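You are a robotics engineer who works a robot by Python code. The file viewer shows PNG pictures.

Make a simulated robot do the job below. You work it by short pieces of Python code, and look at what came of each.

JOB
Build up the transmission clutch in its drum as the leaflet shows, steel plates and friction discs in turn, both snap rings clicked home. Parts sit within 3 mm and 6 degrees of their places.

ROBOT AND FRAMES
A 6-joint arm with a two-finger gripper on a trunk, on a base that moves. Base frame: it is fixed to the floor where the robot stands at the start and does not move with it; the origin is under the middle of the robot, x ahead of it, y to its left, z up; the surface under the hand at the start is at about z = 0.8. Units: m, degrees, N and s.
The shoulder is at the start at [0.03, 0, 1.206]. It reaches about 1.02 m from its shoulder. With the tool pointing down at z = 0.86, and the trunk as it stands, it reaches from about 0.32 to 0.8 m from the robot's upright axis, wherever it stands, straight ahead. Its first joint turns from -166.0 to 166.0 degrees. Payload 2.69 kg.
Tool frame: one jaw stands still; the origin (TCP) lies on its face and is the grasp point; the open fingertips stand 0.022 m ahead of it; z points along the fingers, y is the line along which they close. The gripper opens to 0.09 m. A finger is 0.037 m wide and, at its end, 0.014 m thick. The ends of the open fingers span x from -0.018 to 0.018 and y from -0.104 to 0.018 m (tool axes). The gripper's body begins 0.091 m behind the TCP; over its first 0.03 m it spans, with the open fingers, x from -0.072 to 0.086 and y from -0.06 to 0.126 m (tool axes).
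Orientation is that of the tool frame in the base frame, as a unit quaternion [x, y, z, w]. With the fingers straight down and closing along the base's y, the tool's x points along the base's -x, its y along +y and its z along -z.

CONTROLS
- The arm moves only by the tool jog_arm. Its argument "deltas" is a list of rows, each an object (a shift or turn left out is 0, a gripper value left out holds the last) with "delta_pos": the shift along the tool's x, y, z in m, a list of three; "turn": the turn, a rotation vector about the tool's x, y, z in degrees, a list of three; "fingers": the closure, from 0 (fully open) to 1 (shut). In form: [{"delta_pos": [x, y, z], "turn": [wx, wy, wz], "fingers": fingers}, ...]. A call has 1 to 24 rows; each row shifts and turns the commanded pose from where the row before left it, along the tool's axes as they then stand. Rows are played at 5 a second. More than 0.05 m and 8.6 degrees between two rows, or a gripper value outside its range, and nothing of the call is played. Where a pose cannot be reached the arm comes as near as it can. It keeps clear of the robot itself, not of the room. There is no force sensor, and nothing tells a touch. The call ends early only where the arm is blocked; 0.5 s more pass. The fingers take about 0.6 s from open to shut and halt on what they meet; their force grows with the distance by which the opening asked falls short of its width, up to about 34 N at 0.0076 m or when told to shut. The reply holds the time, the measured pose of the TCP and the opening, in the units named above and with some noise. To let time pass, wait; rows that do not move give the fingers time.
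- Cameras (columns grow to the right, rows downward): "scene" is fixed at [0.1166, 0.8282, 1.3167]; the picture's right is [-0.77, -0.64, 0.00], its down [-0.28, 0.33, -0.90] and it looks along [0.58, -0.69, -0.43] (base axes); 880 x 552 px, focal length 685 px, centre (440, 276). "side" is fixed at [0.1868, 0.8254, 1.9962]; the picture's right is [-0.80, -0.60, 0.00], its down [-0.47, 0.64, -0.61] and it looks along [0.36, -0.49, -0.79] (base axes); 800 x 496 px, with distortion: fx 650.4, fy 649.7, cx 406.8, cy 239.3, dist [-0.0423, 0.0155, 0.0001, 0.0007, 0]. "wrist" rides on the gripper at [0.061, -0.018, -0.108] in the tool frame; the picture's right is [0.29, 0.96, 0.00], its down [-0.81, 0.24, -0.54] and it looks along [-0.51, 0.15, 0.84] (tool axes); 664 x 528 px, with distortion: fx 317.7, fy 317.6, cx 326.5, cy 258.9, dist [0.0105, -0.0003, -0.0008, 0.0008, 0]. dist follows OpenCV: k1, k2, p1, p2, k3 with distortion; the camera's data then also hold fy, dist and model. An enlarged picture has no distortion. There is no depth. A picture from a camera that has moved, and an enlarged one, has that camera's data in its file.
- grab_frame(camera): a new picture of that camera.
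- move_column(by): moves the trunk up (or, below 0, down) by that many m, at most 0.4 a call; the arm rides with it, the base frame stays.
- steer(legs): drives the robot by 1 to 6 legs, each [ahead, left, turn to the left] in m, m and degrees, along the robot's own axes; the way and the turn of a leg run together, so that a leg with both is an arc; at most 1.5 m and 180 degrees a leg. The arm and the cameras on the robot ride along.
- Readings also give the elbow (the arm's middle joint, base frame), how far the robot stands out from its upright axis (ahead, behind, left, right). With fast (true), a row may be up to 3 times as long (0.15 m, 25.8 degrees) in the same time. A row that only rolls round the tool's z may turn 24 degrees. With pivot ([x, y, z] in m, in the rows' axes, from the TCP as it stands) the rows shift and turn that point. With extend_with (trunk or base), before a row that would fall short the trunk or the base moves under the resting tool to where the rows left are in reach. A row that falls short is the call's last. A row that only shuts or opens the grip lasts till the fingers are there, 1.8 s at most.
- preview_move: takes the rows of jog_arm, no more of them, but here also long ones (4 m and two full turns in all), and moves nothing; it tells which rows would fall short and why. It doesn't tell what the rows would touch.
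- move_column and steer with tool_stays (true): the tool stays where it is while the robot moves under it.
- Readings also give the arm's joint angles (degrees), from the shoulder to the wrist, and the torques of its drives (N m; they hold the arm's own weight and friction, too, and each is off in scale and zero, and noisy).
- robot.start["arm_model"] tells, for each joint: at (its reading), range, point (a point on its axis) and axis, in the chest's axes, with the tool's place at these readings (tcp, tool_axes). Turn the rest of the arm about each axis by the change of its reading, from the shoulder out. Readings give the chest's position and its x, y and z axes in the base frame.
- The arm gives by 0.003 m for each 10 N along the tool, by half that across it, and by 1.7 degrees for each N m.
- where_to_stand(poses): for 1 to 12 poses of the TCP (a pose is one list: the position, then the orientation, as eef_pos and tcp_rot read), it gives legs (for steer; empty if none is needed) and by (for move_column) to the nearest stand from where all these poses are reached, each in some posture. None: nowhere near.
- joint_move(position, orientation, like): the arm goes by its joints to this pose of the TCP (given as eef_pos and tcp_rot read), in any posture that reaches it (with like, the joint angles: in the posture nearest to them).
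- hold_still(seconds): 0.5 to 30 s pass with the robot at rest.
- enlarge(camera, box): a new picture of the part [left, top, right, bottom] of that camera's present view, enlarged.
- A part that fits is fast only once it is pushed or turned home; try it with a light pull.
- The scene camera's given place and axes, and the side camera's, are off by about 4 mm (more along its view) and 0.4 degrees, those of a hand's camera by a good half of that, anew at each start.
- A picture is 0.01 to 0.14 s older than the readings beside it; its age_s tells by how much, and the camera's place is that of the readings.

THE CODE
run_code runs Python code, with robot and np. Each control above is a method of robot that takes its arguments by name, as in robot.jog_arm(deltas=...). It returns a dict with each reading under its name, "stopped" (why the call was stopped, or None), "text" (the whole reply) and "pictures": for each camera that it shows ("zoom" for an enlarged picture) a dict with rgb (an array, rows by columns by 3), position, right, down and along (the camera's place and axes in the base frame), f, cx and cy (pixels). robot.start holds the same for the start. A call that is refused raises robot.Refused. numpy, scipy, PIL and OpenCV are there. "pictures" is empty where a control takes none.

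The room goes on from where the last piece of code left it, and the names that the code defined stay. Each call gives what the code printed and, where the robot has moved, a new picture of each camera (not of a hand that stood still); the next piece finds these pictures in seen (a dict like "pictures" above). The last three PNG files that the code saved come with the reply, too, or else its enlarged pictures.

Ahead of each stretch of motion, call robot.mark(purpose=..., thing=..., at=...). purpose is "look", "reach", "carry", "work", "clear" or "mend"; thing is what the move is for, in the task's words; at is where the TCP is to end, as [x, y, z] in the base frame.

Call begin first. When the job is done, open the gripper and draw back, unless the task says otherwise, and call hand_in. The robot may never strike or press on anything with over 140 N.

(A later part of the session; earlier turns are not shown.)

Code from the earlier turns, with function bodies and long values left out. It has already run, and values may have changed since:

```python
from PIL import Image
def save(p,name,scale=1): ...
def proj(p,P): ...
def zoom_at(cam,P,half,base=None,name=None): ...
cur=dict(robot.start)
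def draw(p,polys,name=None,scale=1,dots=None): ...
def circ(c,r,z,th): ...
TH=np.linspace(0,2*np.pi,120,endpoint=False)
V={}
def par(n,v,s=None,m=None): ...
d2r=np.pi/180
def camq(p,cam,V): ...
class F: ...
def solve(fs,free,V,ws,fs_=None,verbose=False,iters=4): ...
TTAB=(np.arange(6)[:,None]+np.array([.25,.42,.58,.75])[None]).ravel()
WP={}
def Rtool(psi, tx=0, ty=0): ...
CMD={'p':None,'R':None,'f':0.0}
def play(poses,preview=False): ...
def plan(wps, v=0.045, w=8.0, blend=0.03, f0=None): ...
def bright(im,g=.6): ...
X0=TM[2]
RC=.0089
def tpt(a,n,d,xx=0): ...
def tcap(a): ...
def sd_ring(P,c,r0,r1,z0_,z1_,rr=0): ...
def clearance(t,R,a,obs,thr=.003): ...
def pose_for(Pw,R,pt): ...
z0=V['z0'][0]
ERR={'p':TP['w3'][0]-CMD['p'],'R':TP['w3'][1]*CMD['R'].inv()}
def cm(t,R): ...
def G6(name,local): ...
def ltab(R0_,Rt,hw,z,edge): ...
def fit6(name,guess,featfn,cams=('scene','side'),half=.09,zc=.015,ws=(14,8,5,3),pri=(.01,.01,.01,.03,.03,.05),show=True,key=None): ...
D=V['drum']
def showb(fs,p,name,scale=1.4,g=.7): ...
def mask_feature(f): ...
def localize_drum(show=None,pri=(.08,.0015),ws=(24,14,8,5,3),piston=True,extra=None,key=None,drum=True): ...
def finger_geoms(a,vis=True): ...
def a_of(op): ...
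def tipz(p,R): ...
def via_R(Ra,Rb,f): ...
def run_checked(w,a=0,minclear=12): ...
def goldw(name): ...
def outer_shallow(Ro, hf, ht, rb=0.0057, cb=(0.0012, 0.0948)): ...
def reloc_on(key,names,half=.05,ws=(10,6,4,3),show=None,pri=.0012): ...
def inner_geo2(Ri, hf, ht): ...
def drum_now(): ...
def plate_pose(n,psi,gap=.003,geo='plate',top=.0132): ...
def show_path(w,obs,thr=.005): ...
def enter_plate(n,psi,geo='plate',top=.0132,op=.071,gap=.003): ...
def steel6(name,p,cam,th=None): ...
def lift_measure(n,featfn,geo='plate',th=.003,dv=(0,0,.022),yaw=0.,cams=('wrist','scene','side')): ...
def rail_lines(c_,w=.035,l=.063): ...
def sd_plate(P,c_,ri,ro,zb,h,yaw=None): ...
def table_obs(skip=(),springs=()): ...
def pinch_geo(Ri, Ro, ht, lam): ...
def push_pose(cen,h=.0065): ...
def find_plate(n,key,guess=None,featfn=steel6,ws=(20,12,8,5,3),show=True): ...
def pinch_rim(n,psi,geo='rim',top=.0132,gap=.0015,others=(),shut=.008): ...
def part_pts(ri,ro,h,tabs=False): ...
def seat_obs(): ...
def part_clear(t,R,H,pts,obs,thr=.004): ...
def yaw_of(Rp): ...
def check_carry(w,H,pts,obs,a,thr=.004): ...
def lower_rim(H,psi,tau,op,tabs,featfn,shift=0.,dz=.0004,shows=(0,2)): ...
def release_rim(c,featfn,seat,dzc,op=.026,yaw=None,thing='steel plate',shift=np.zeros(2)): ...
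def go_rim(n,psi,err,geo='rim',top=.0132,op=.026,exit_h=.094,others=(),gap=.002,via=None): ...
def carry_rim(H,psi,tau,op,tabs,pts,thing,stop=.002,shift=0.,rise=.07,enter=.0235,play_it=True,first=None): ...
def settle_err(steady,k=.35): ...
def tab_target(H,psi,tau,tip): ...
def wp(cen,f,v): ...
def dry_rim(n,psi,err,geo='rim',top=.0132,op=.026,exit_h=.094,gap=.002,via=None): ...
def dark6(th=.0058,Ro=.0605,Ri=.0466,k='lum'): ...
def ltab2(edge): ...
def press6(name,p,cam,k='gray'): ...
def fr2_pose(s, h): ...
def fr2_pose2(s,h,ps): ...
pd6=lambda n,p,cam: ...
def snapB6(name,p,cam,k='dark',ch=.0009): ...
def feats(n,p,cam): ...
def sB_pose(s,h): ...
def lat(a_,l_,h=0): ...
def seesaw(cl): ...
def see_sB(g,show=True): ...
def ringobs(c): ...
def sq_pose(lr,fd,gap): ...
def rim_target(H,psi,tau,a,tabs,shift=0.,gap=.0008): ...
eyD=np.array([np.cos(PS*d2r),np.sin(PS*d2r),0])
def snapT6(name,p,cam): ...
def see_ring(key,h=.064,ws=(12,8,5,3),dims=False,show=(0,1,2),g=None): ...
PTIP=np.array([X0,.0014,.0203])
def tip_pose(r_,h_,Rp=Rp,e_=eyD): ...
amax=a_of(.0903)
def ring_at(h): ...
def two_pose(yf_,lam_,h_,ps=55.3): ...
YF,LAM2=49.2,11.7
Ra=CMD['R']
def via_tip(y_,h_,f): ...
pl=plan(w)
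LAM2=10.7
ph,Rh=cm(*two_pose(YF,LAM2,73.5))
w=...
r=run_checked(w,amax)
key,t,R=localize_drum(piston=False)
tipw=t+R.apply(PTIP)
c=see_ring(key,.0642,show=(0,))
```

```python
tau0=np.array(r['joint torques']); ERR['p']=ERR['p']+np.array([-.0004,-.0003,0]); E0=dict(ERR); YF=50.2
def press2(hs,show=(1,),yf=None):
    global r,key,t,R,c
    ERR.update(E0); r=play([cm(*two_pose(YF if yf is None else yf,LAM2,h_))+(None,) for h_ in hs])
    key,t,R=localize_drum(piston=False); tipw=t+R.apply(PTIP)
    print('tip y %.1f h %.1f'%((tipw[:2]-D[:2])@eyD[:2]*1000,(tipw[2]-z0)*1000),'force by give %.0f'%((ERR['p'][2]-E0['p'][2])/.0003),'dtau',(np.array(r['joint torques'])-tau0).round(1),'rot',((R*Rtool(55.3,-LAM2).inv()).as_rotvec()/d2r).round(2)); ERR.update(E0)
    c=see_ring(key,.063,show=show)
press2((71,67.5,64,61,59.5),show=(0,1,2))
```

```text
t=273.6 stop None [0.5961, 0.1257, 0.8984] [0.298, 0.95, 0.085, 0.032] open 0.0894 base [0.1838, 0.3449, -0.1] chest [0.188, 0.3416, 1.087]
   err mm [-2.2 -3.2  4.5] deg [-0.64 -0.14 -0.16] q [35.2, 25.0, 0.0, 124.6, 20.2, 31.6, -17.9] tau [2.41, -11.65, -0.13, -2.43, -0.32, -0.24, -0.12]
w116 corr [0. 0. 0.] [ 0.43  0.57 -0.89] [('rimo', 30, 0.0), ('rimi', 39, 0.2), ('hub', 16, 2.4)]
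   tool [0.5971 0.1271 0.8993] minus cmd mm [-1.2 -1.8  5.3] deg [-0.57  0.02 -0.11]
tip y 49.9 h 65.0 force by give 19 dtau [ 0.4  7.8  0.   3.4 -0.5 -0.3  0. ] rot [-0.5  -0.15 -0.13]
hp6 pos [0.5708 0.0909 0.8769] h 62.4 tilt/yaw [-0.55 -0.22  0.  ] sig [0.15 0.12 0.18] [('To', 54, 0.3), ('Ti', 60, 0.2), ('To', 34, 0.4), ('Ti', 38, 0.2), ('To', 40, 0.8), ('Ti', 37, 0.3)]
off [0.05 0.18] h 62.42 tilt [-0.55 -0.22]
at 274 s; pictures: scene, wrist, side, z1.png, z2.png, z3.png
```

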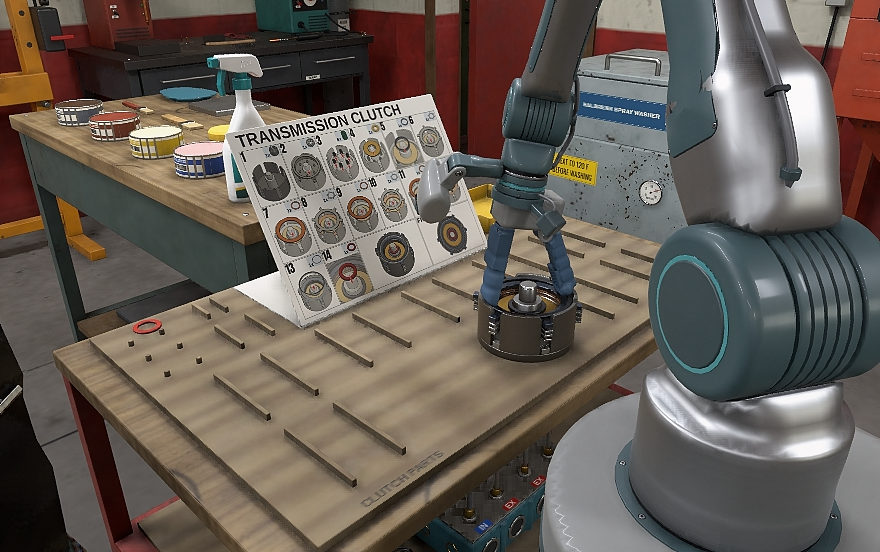

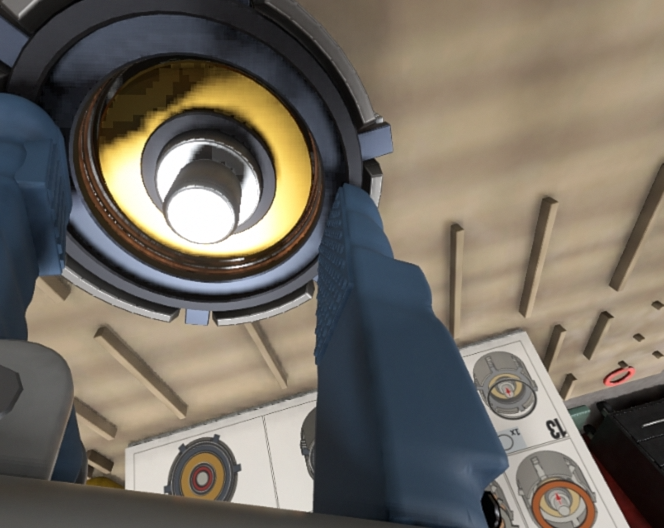

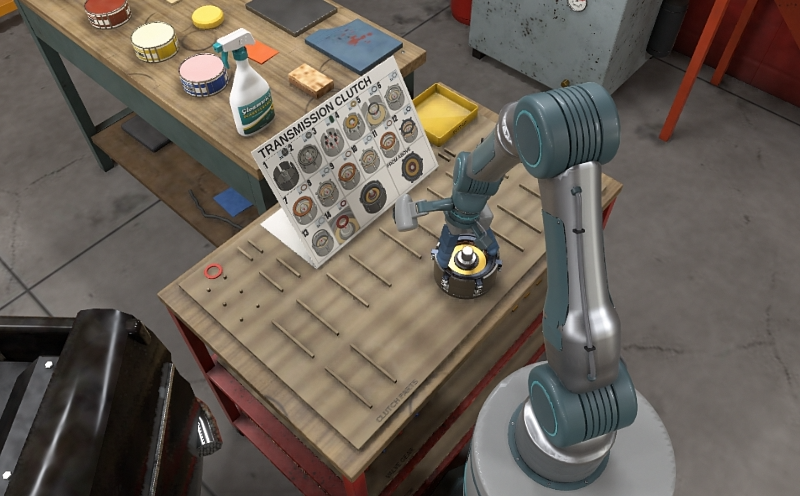

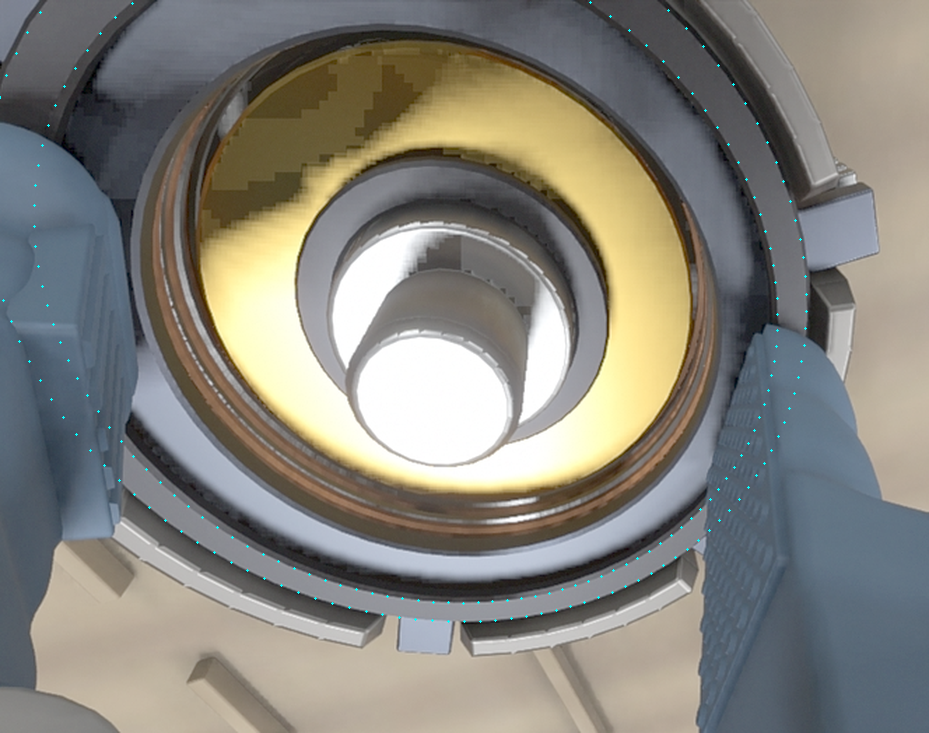

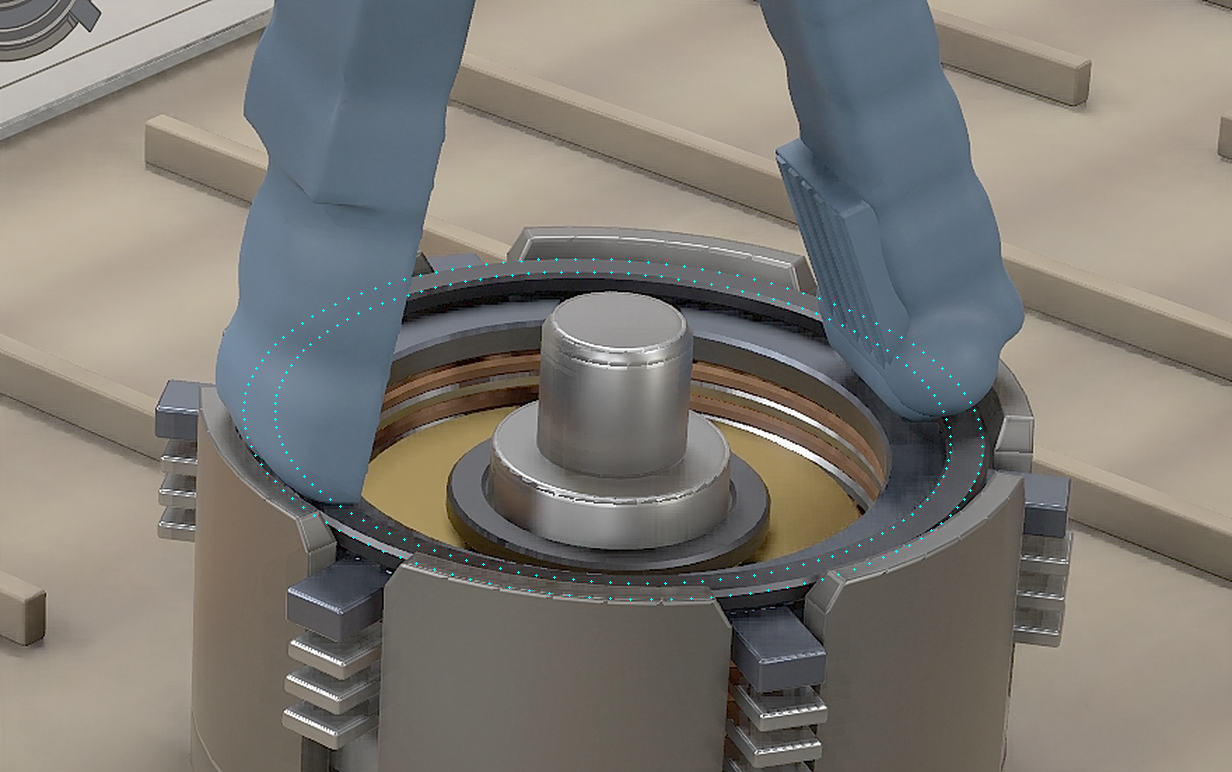

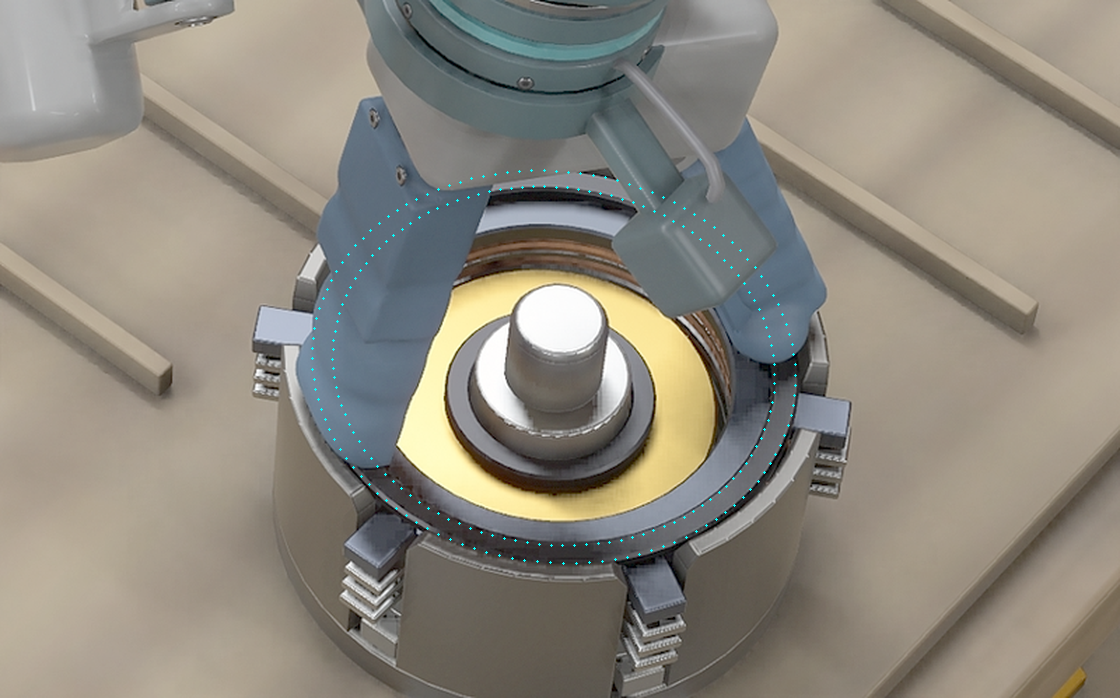

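```python
par('dpT',[.0467],[.0004])
def plateT(name,p,cam):
    return [mask_feature(F(p,cam,G6(name,lambda V,t:circ((0,0),V['dpT'][0],0,t)[None]),TH,'gray',-1,mincon=5,tag='Pi'))]+[mask_feature(F(p,cam,G6(name,ltab(.0700,.0752,.0051,0,e)),TTAB,'gray',1,mincon=5,tag='t%d'%e)) for e in range(3)]
def ringpic(name):
    p=zoom_at('scene',np.r_[D[:2],z0+.065],.06); return p
pA=ringpic('a')
press2((56.5,54.3,53.8),show=(1,))
pB=ringpic('b')
def slot_crop(az,half=.012):
    return zoom_at('scene',np.r_[D[:2]+.062*np.array([np.cos(az*d2r),np.sin(az*d2r)]),z0+.065],half)
A=bright(pA['rgb'],.55); B=bright(pB['rgb'],.55)
Image.fromarray(np.vstack([A[120:470],B[120:470]])).resize((1320,1050),Image.LANCZOS).save('z3.png')
```

```text
t=274.3 stop None [0.5962, 0.1257, 0.8983] [0.299, 0.95, 0.085, 0.031] open 0.0894 base [0.1838, 0.3449, -0.0] chest [0.188, 0.3428, 1.0851]
   err mm [-2.1 -3.2 10.1] deg [-0.6  -0.02 -0.26] q [35.2, 25.2, 0.0, 124.3, 20.2, 31.6, -17.9] tau [4.17, -6.17, -0.09, 0.17, -1.07, -1.34, -0.09]
w117 corr [0. 0. 0.] [ 0.41  0.53 -0.87] [('rimo', 29, 0.0), ('rimi', 39, 0.2), ('hub', 16, 2.5)]
   tool [0.5971 0.1271 0.8991] minus cmd mm [-1.2 -1.8 10.9] deg [-0.62  0.02 -0.11]
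tip y 49.9 h 64.9 force by give 37 dtau [ 2.1 13.3  0.   6.  -1.2 -1.4  0.1] rot [-0.55 -0.15 -0.14]
hp6 pos [0.5709 0.0909 0.8769] h 62.3 tilt/yaw [-0.57 -0.3   0.  ] sig [0.16 0.12 0.17] [('To', 54, 0.3), ('Ti', 60, 0.2), ('To', 34, 0.4), ('Ti', 37, 0.2), ('To', 41, 0.8), ('Ti', 38, 0.3)]
off [0.07 0.18] h 62.35 tilt [-0.57 -0.3 ]
at 274 s; pictures: scene, wrist, side, z2.png, z3.png
```

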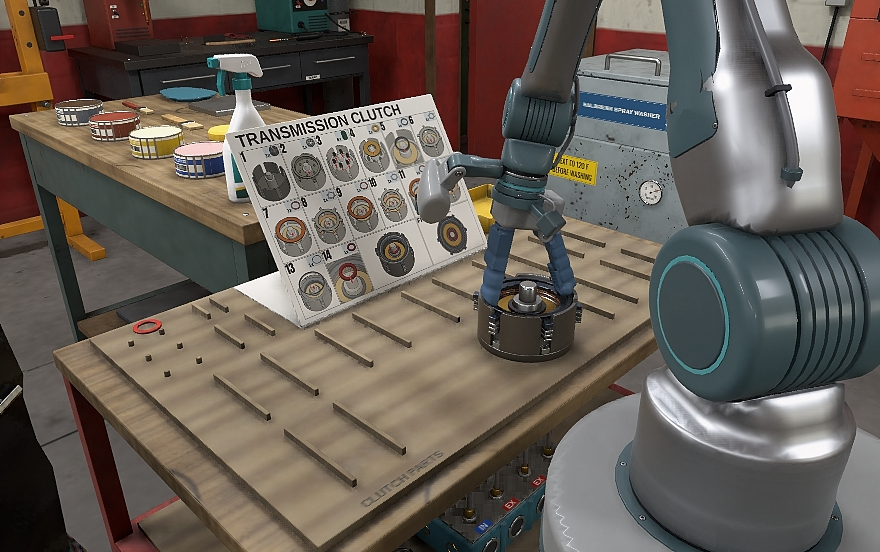

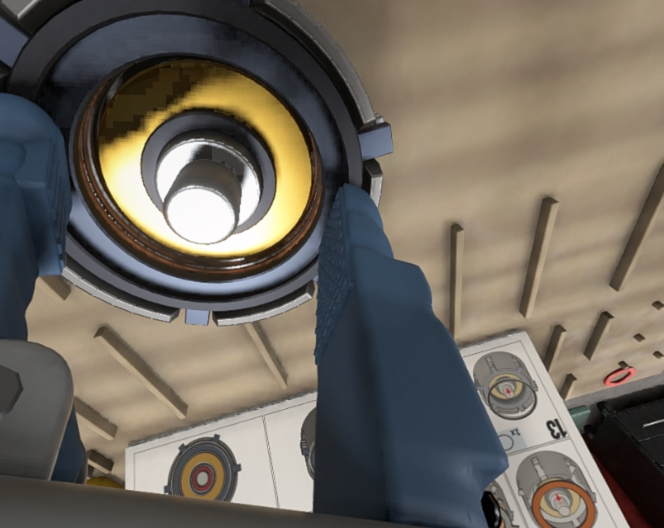

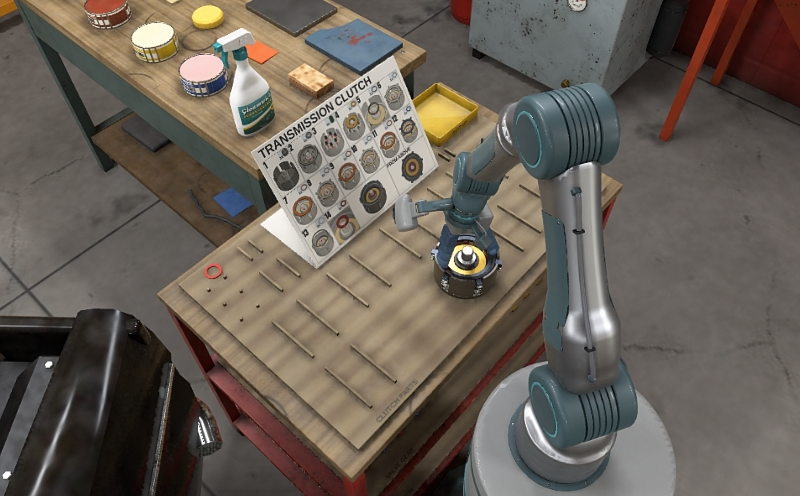

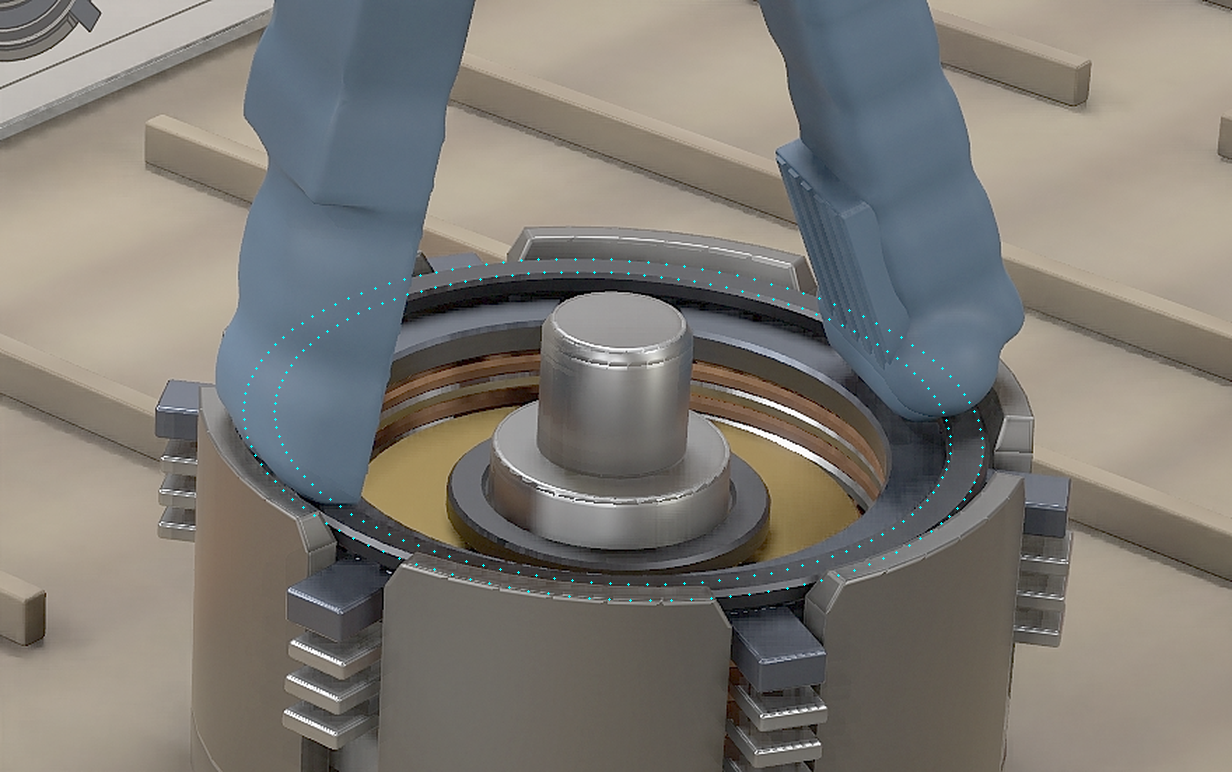

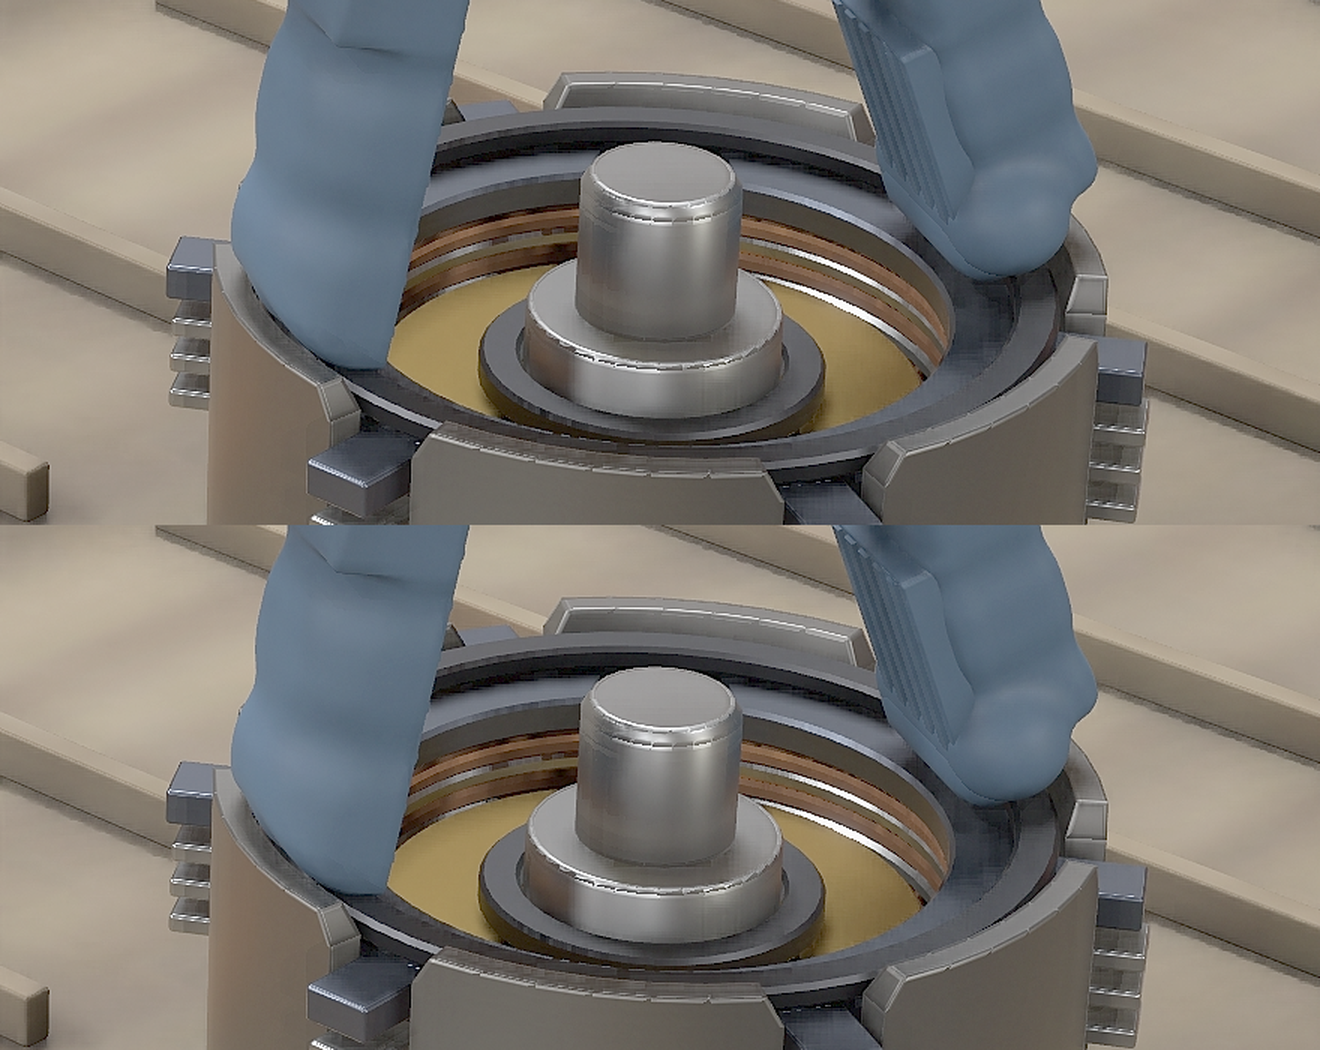

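```python
robot.mark(purpose='clear',thing='big snap ring',at=[float(v) for v in two_pose(YF,LAM2,74)[0]])
press2((58,65,71,74),show=(0,1,2))
```

```text
t=275.5 stop None [0.5956, 0.1268, 0.9063] [0.299, 0.95, 0.088, 0.029] open 0.0894 base [0.1838, 0.3448, -0.1] chest [0.1893, 0.3414, 1.0846]
   err mm [-2.7 -2.1 -2.1] deg [-0.21  0.09 -0.23] q [35.3, 24.0, 0.0, 124.3, 19.9, 33.2, -17.5] tau [1.1, -20.26, -0.12, -6.03, 0.01, 0.13, -0.07]
w118 corr [-0. -0. -0.] [ 0.25 -0.58  0.14] [('rimo', 16, 2.5), ('rimi', 33, 2.0), ('hub', 26, 0.6)]
   tool [0.5975 0.1266 0.9083] minus cmd mm [-0.8 -2.3 -0.2] deg [-0.15  0.13 -0.18]
tip y 49.9 h 74.1 force by give 0 dtau [-0.9 -0.8  0.  -0.2 -0.2  0.1  0.1] rot [-0.08 -0.04 -0.2 ]
hp6 pos [0.5707 0.0905 0.8774] h 62.9 tilt/yaw [ 0.22 -0.01 -0.  ] sig [0.13 0.15 0.17] [('To', 26, 0.8), ('Ti', 53, 0.7), ('To', 36, 0.2), ('Ti', 40, 0.3), ('To', 36, 0.2), ('Ti', 37, 0.4)]
off [-0.06 -0.22] h 62.91 tilt [ 0.22 -0.01]
at 275 s; pictures: scene, wrist, side, z1.png, z2.png, z3.png
```

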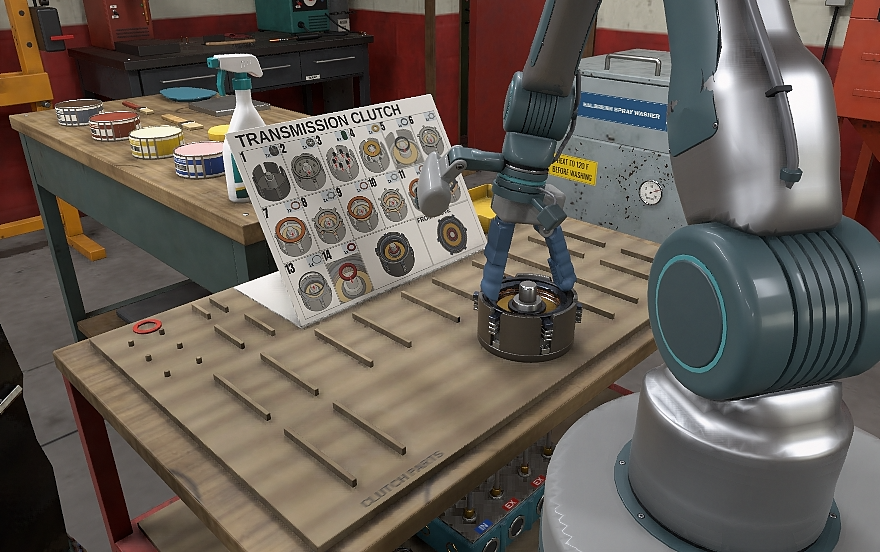

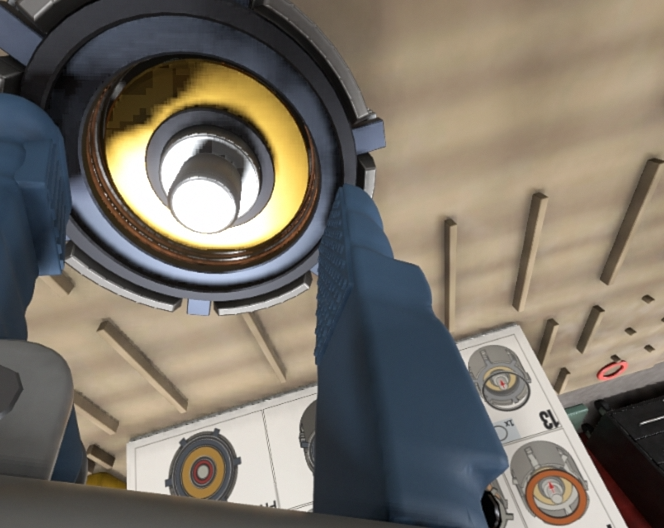

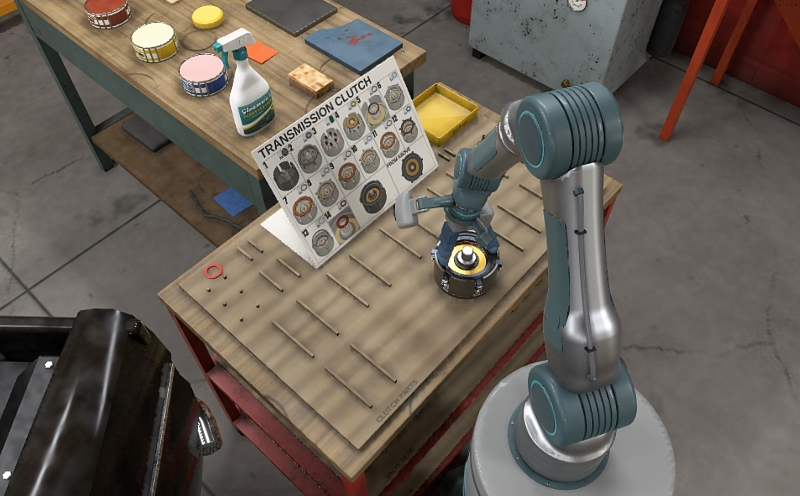

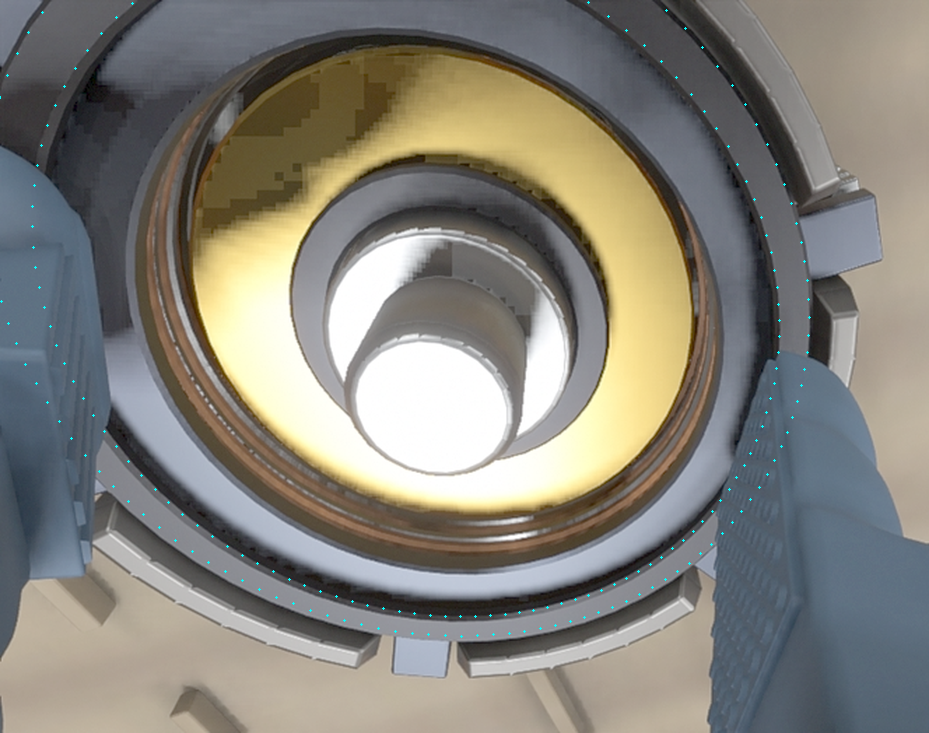

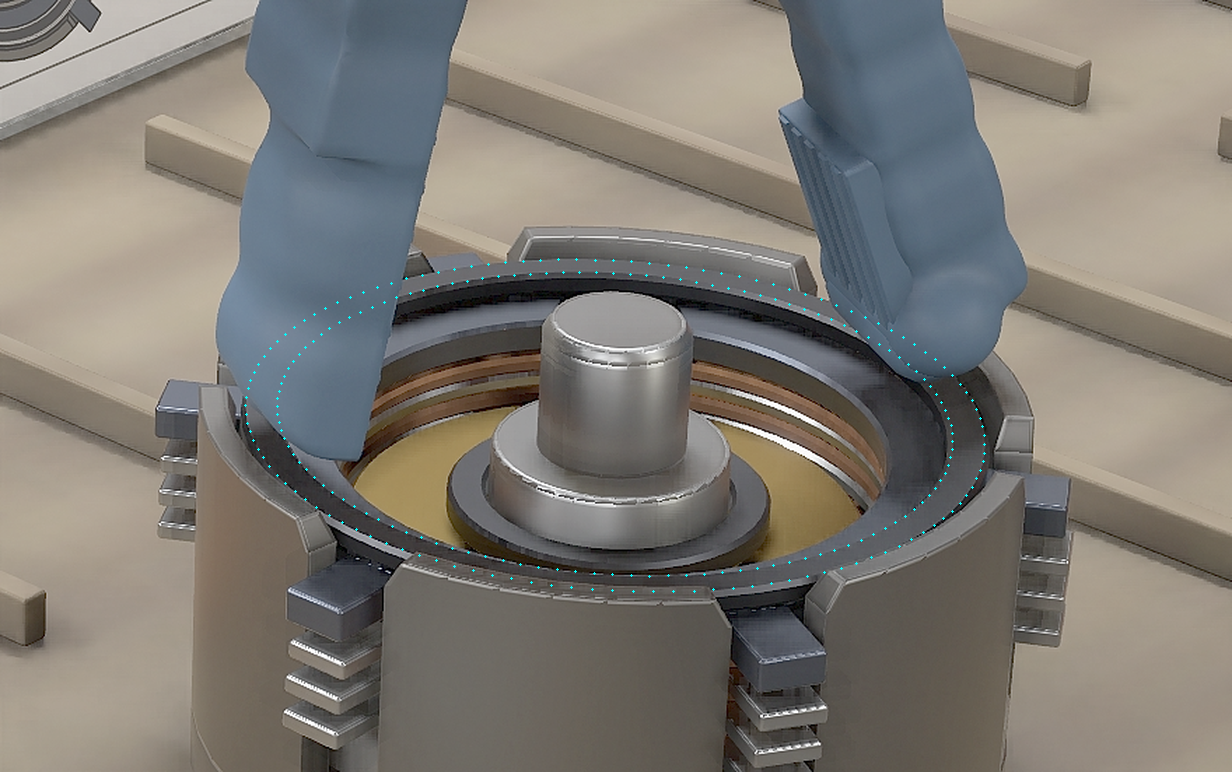

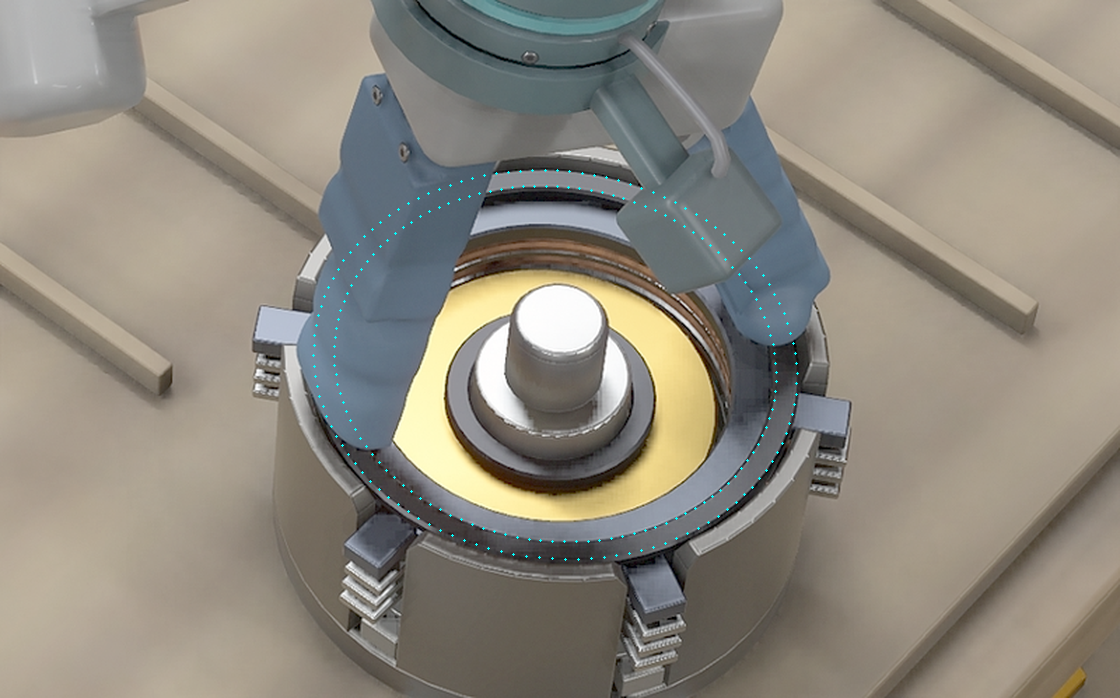

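```python
pC=ringpic('c'); A=bright(pB['rgb'],.55); B=bright(pC['rgb'],.55)
def prof(p,x0,x1,y0,y1): return p['rgb'][y0:y1,x0:x1].astype(float).mean((1,2))
def shift(a,b):
    s=np.arange(-8,8.01,.1); i=np.arange(10,len(a)-10); return s[np.argmax([np.corrcoef(np.gradient(a)[i],np.interp(i+d,np.arange(len(b)),np.gradient(b)))[0,1] for d in s])]
q=camq(pC,'scene',V); print('px per mm',(proj(q,np.r_[D[:2],z0+.066])-proj(q,np.r_[D[:2],z0+.067]))[0])
for x0,y0 in ((380,178),(470,178),(530,192),(545,408),(600,400)): print(x0,shift(prof(pB,x0-6,x0+6,y0,y0+48),prof(pC,x0-6,x0+6,y0,y0+48)))
Image.fromarray(np.vstack([A[150:470],B[150:470]])).resize((1320,960),Image.LANCZOS).save('z1.png')
# small ring against the retainer
par('dsS',[.0264,.0210],[.0006,.0006])
def smallT6(name,p,cam):
    return [mask_feature(F(p,cam,G6(name,lambda V,t,o=o:circ((0,0),V['dsS'][o],0,t)[None]),TH,'lum',-1 if o else 1,mincon=5,tag='S'+'oi'[o])) for o in (0,1)]
ps_=zoom_at('scene',np.r_[D[:2],z0+.052],.03); save(bright(ps_['rgb'],.55),'z2.png',1.4)
pw_=zoom_at('wrist',np.r_[D[:2],z0+.052],.036,base=WP[key]['full']); save(bright(pw_['rgb'],.7),'z3.png',1.5)
```

```text
px per mm [-0.2239  3.8349]
380 -0.10000000000002807
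470 -2.842170943040401e-14
530 -2.842170943040401e-14
545 -0.10000000000002807
600 -2.842170943040401e-14
at 275 s; pictures: z1.png, z2.png, z3.png
```

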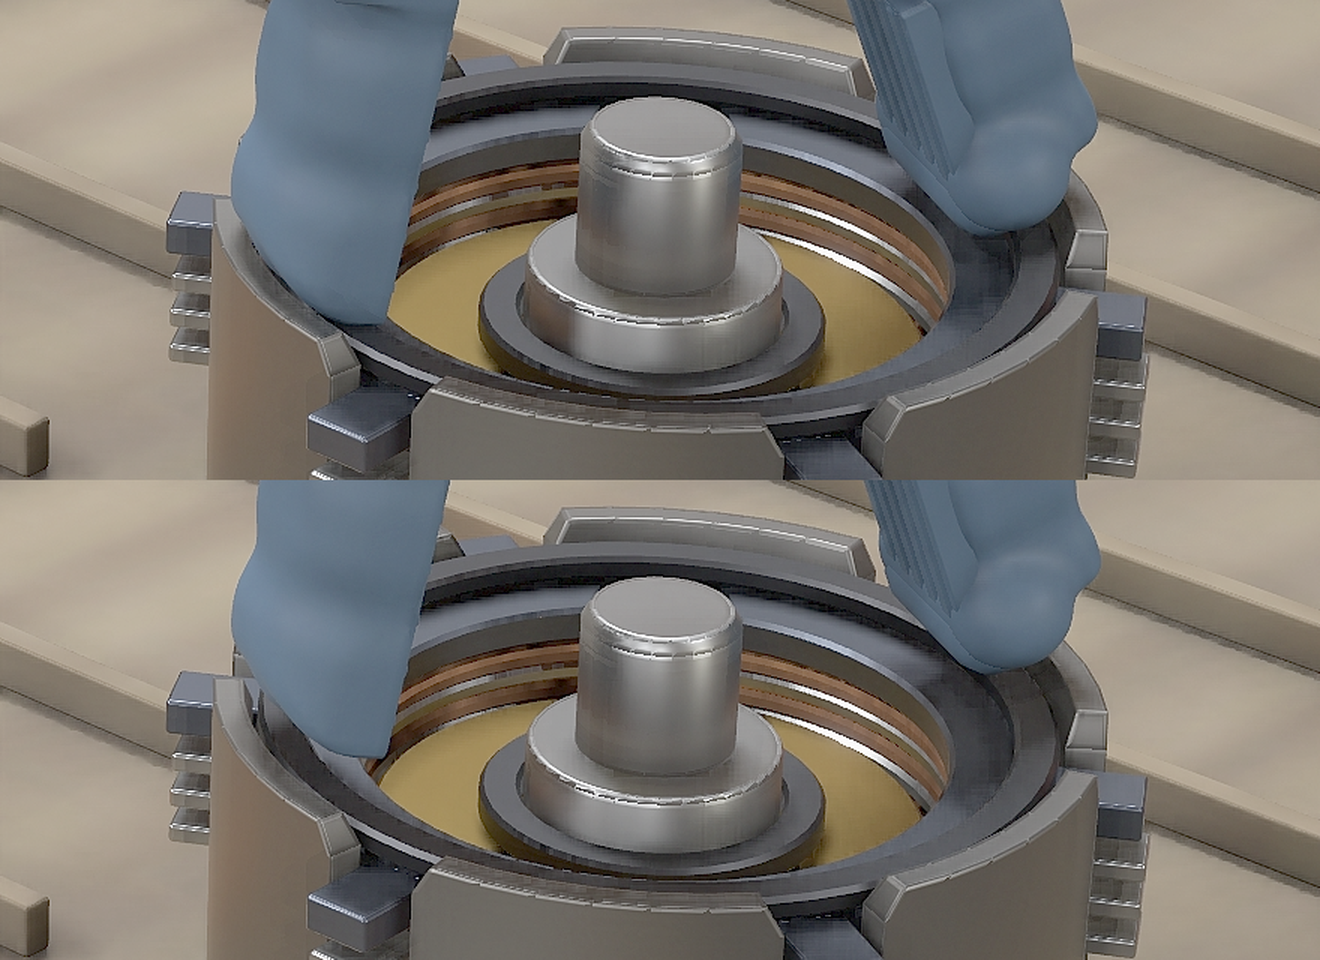

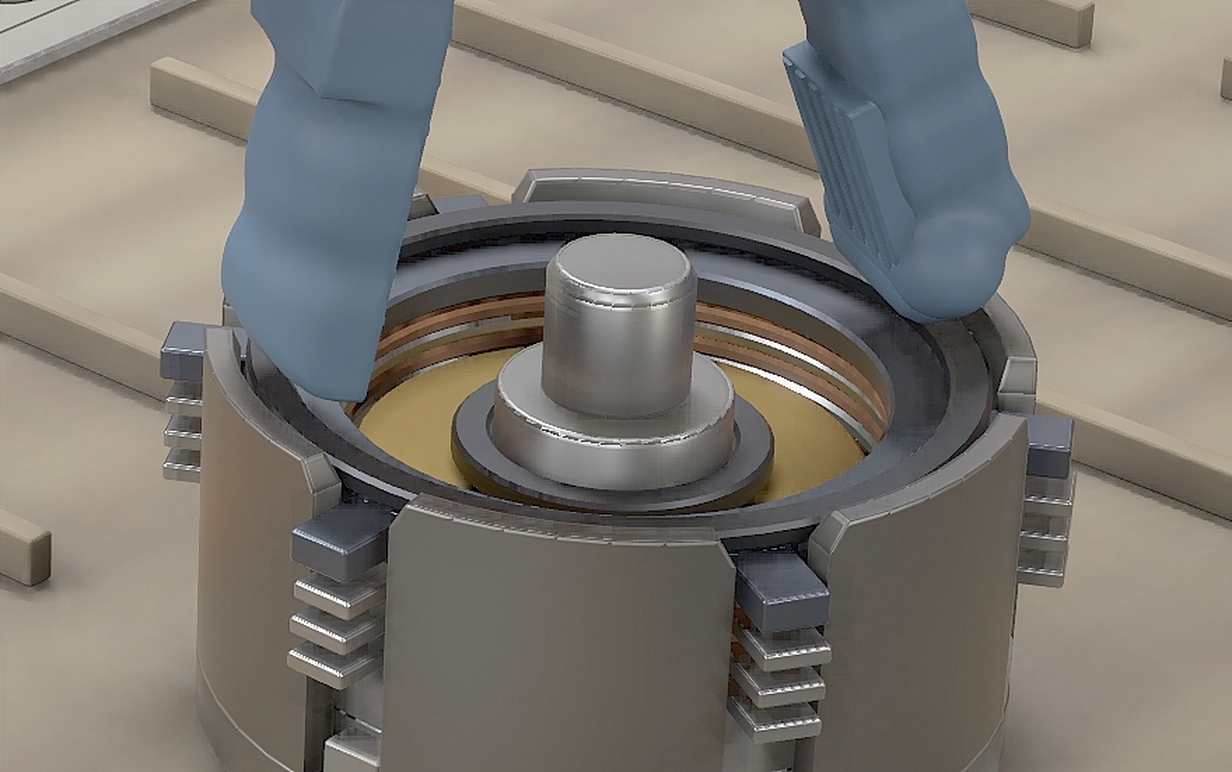

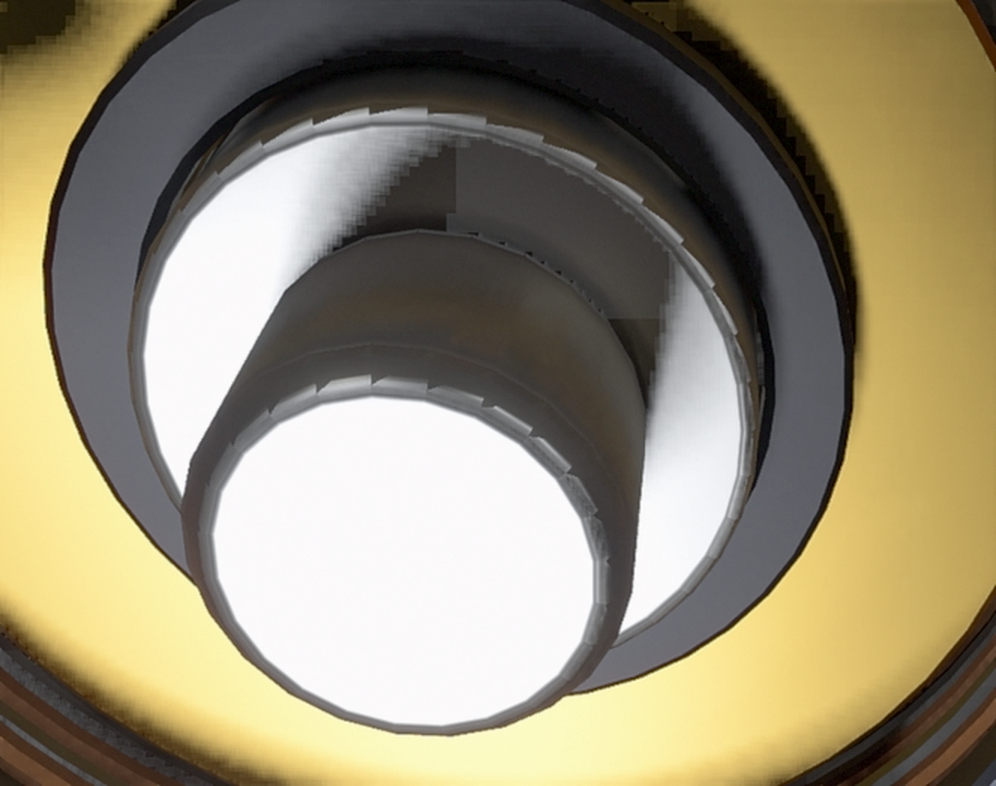

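```python
key,t,R=localize_drum(piston=False,ws=(10,8,5,3,3))
par('dgT',[.0430],[.0008])
def goldT6(name,p,cam):
    return [mask_feature(F(p,cam,G6(name,lambda V,t:circ((0,0),V['dgT'][0],0,t)[None]),TH,'lum',1,mincon=10,tag='G'))]
for h0 in (.052,.054):
    c,fs,pics=fit6('hs6',np.r_[D[:2],z0+h0,0,0,0],smallT6,cams=('wrist','scene','side'),half=.05,zc=0,key=key,ws=(12,8,5,3),show=False,pri=(.002,.002,.003,.005,.005,.001))
    sg=solve(fs,['hs6','dsS'],V,(4,3,3)); print('small top h %.2f'%((V['hs6'][2]-z0)*1000),(V['hs6'][:2]-D[:2])*1000,V['dsS']*1000,sg['hs6'][2]*1000)
showb(fs,pics[1],'z1.png',1.4,.55)
c,fs,pics=fit6('hg6',np.r_[D[:2],z0+.048,0,0,0],goldT6,cams=('wrist','scene','side'),half=.06,zc=0,key=key,ws=(10,8,5,3),show=False,pri=(.002,.002,.003,.005,.005,.001))
sg=solve(fs,['hg6','dgT'],V,(4,3,3)); print('gold top h %.2f'%((V['hg6'][2]-z0)*1000),(V['hg6'][:2]-D[:2])*1000,V['dgT']*1000,sg['hg6'][2]*1000)
showb(fs,pics[0],'z2.png',1.4,.7); showb(fs,pics[2],'z3.png',1.4,.7)
print([k for k in WP.keys()][44:60], [list(WP[k].keys()) for k in ('w48','w49','w50','w51','w52','w53','w54','w55') if k in WP])
```

```text
w119 corr [-0. -0. -0.] [ 0.28 -0.47  0.06] [('rimo', 16, 1.8), ('rimi', 31, 1.9), ('hub', 25, 0.6)]
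   tool [0.5976 0.1266 0.9084] minus cmd mm [-0.7 -2.3 -0. ] deg [-0.16  0.13 -0.18]
hs6 pos [0.5705 0.0906 0.8669] h 52.4 tilt/yaw [ 0.02 -0.04 -0.  ] sig [0.1  0.17 0.26] [('So', 48, 1.6), ('Si', 31, 1.0), ('So', 62, 0.7), ('Si', 51, 1.2), ('So', 102, 1.0), ('Si', 69, 0.5)]
small top h 52.28 [-0.3831  0.0745] [26.3321 20.843 ] 0.20597705777432496
hs6 pos [0.5715 0.0899 0.8675] h 53.0 tilt/yaw [-0.04 -0.02 -0.  ] sig [0.07 0.09 0.19] [('So', 102, 0.2), ('Si', 2, 1.3), ('So', 54, 0.9), ('Si', 41, 0.7), ('So', 73, 1.0), ('Si', 56, 1.6)]
small top h 52.84 [ 0.8142 -0.826 ] [26.3903 20.8949] 0.23354105869393443
hg6 pos [0.5713 0.0904 0.8617] h 47.2 tilt/yaw [ 0.04  0.   -0.  ] sig [0.16 0.18 0.29] [('G', 69, 1.1), ('G', 34, 0.7), ('G', 74, 0.4)]
gold top h 47.79 [ 0.3148 -0.035 ] [42.6984] 0.41063786632189525
['w44', 'w45', 'w46', 'w47', 'w48', 'w49', 'w50', 'w51', 'w52', 'w53', 'w54', 'w55', 'w56', 'w57', 'w58', 'w59'] [['full', 'snapS', 'red'], ['full', 'snapS'], ['full', 'red'], ['full', 'drum', 'fr2', 'fr3', 'st2'], ['full', 'drum', 'fr2', 'fr3', 'st2'], ['full', 'drum', 'fr2', 'fr3', 'st2'], ['full', 'drum', 'fr2', 'fr3', 'st2'], ['full', 'drum', 'fr2', 'fr3', 'st2']]
at 275 s; pictures: z1.png, z2.png, z3.png
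```

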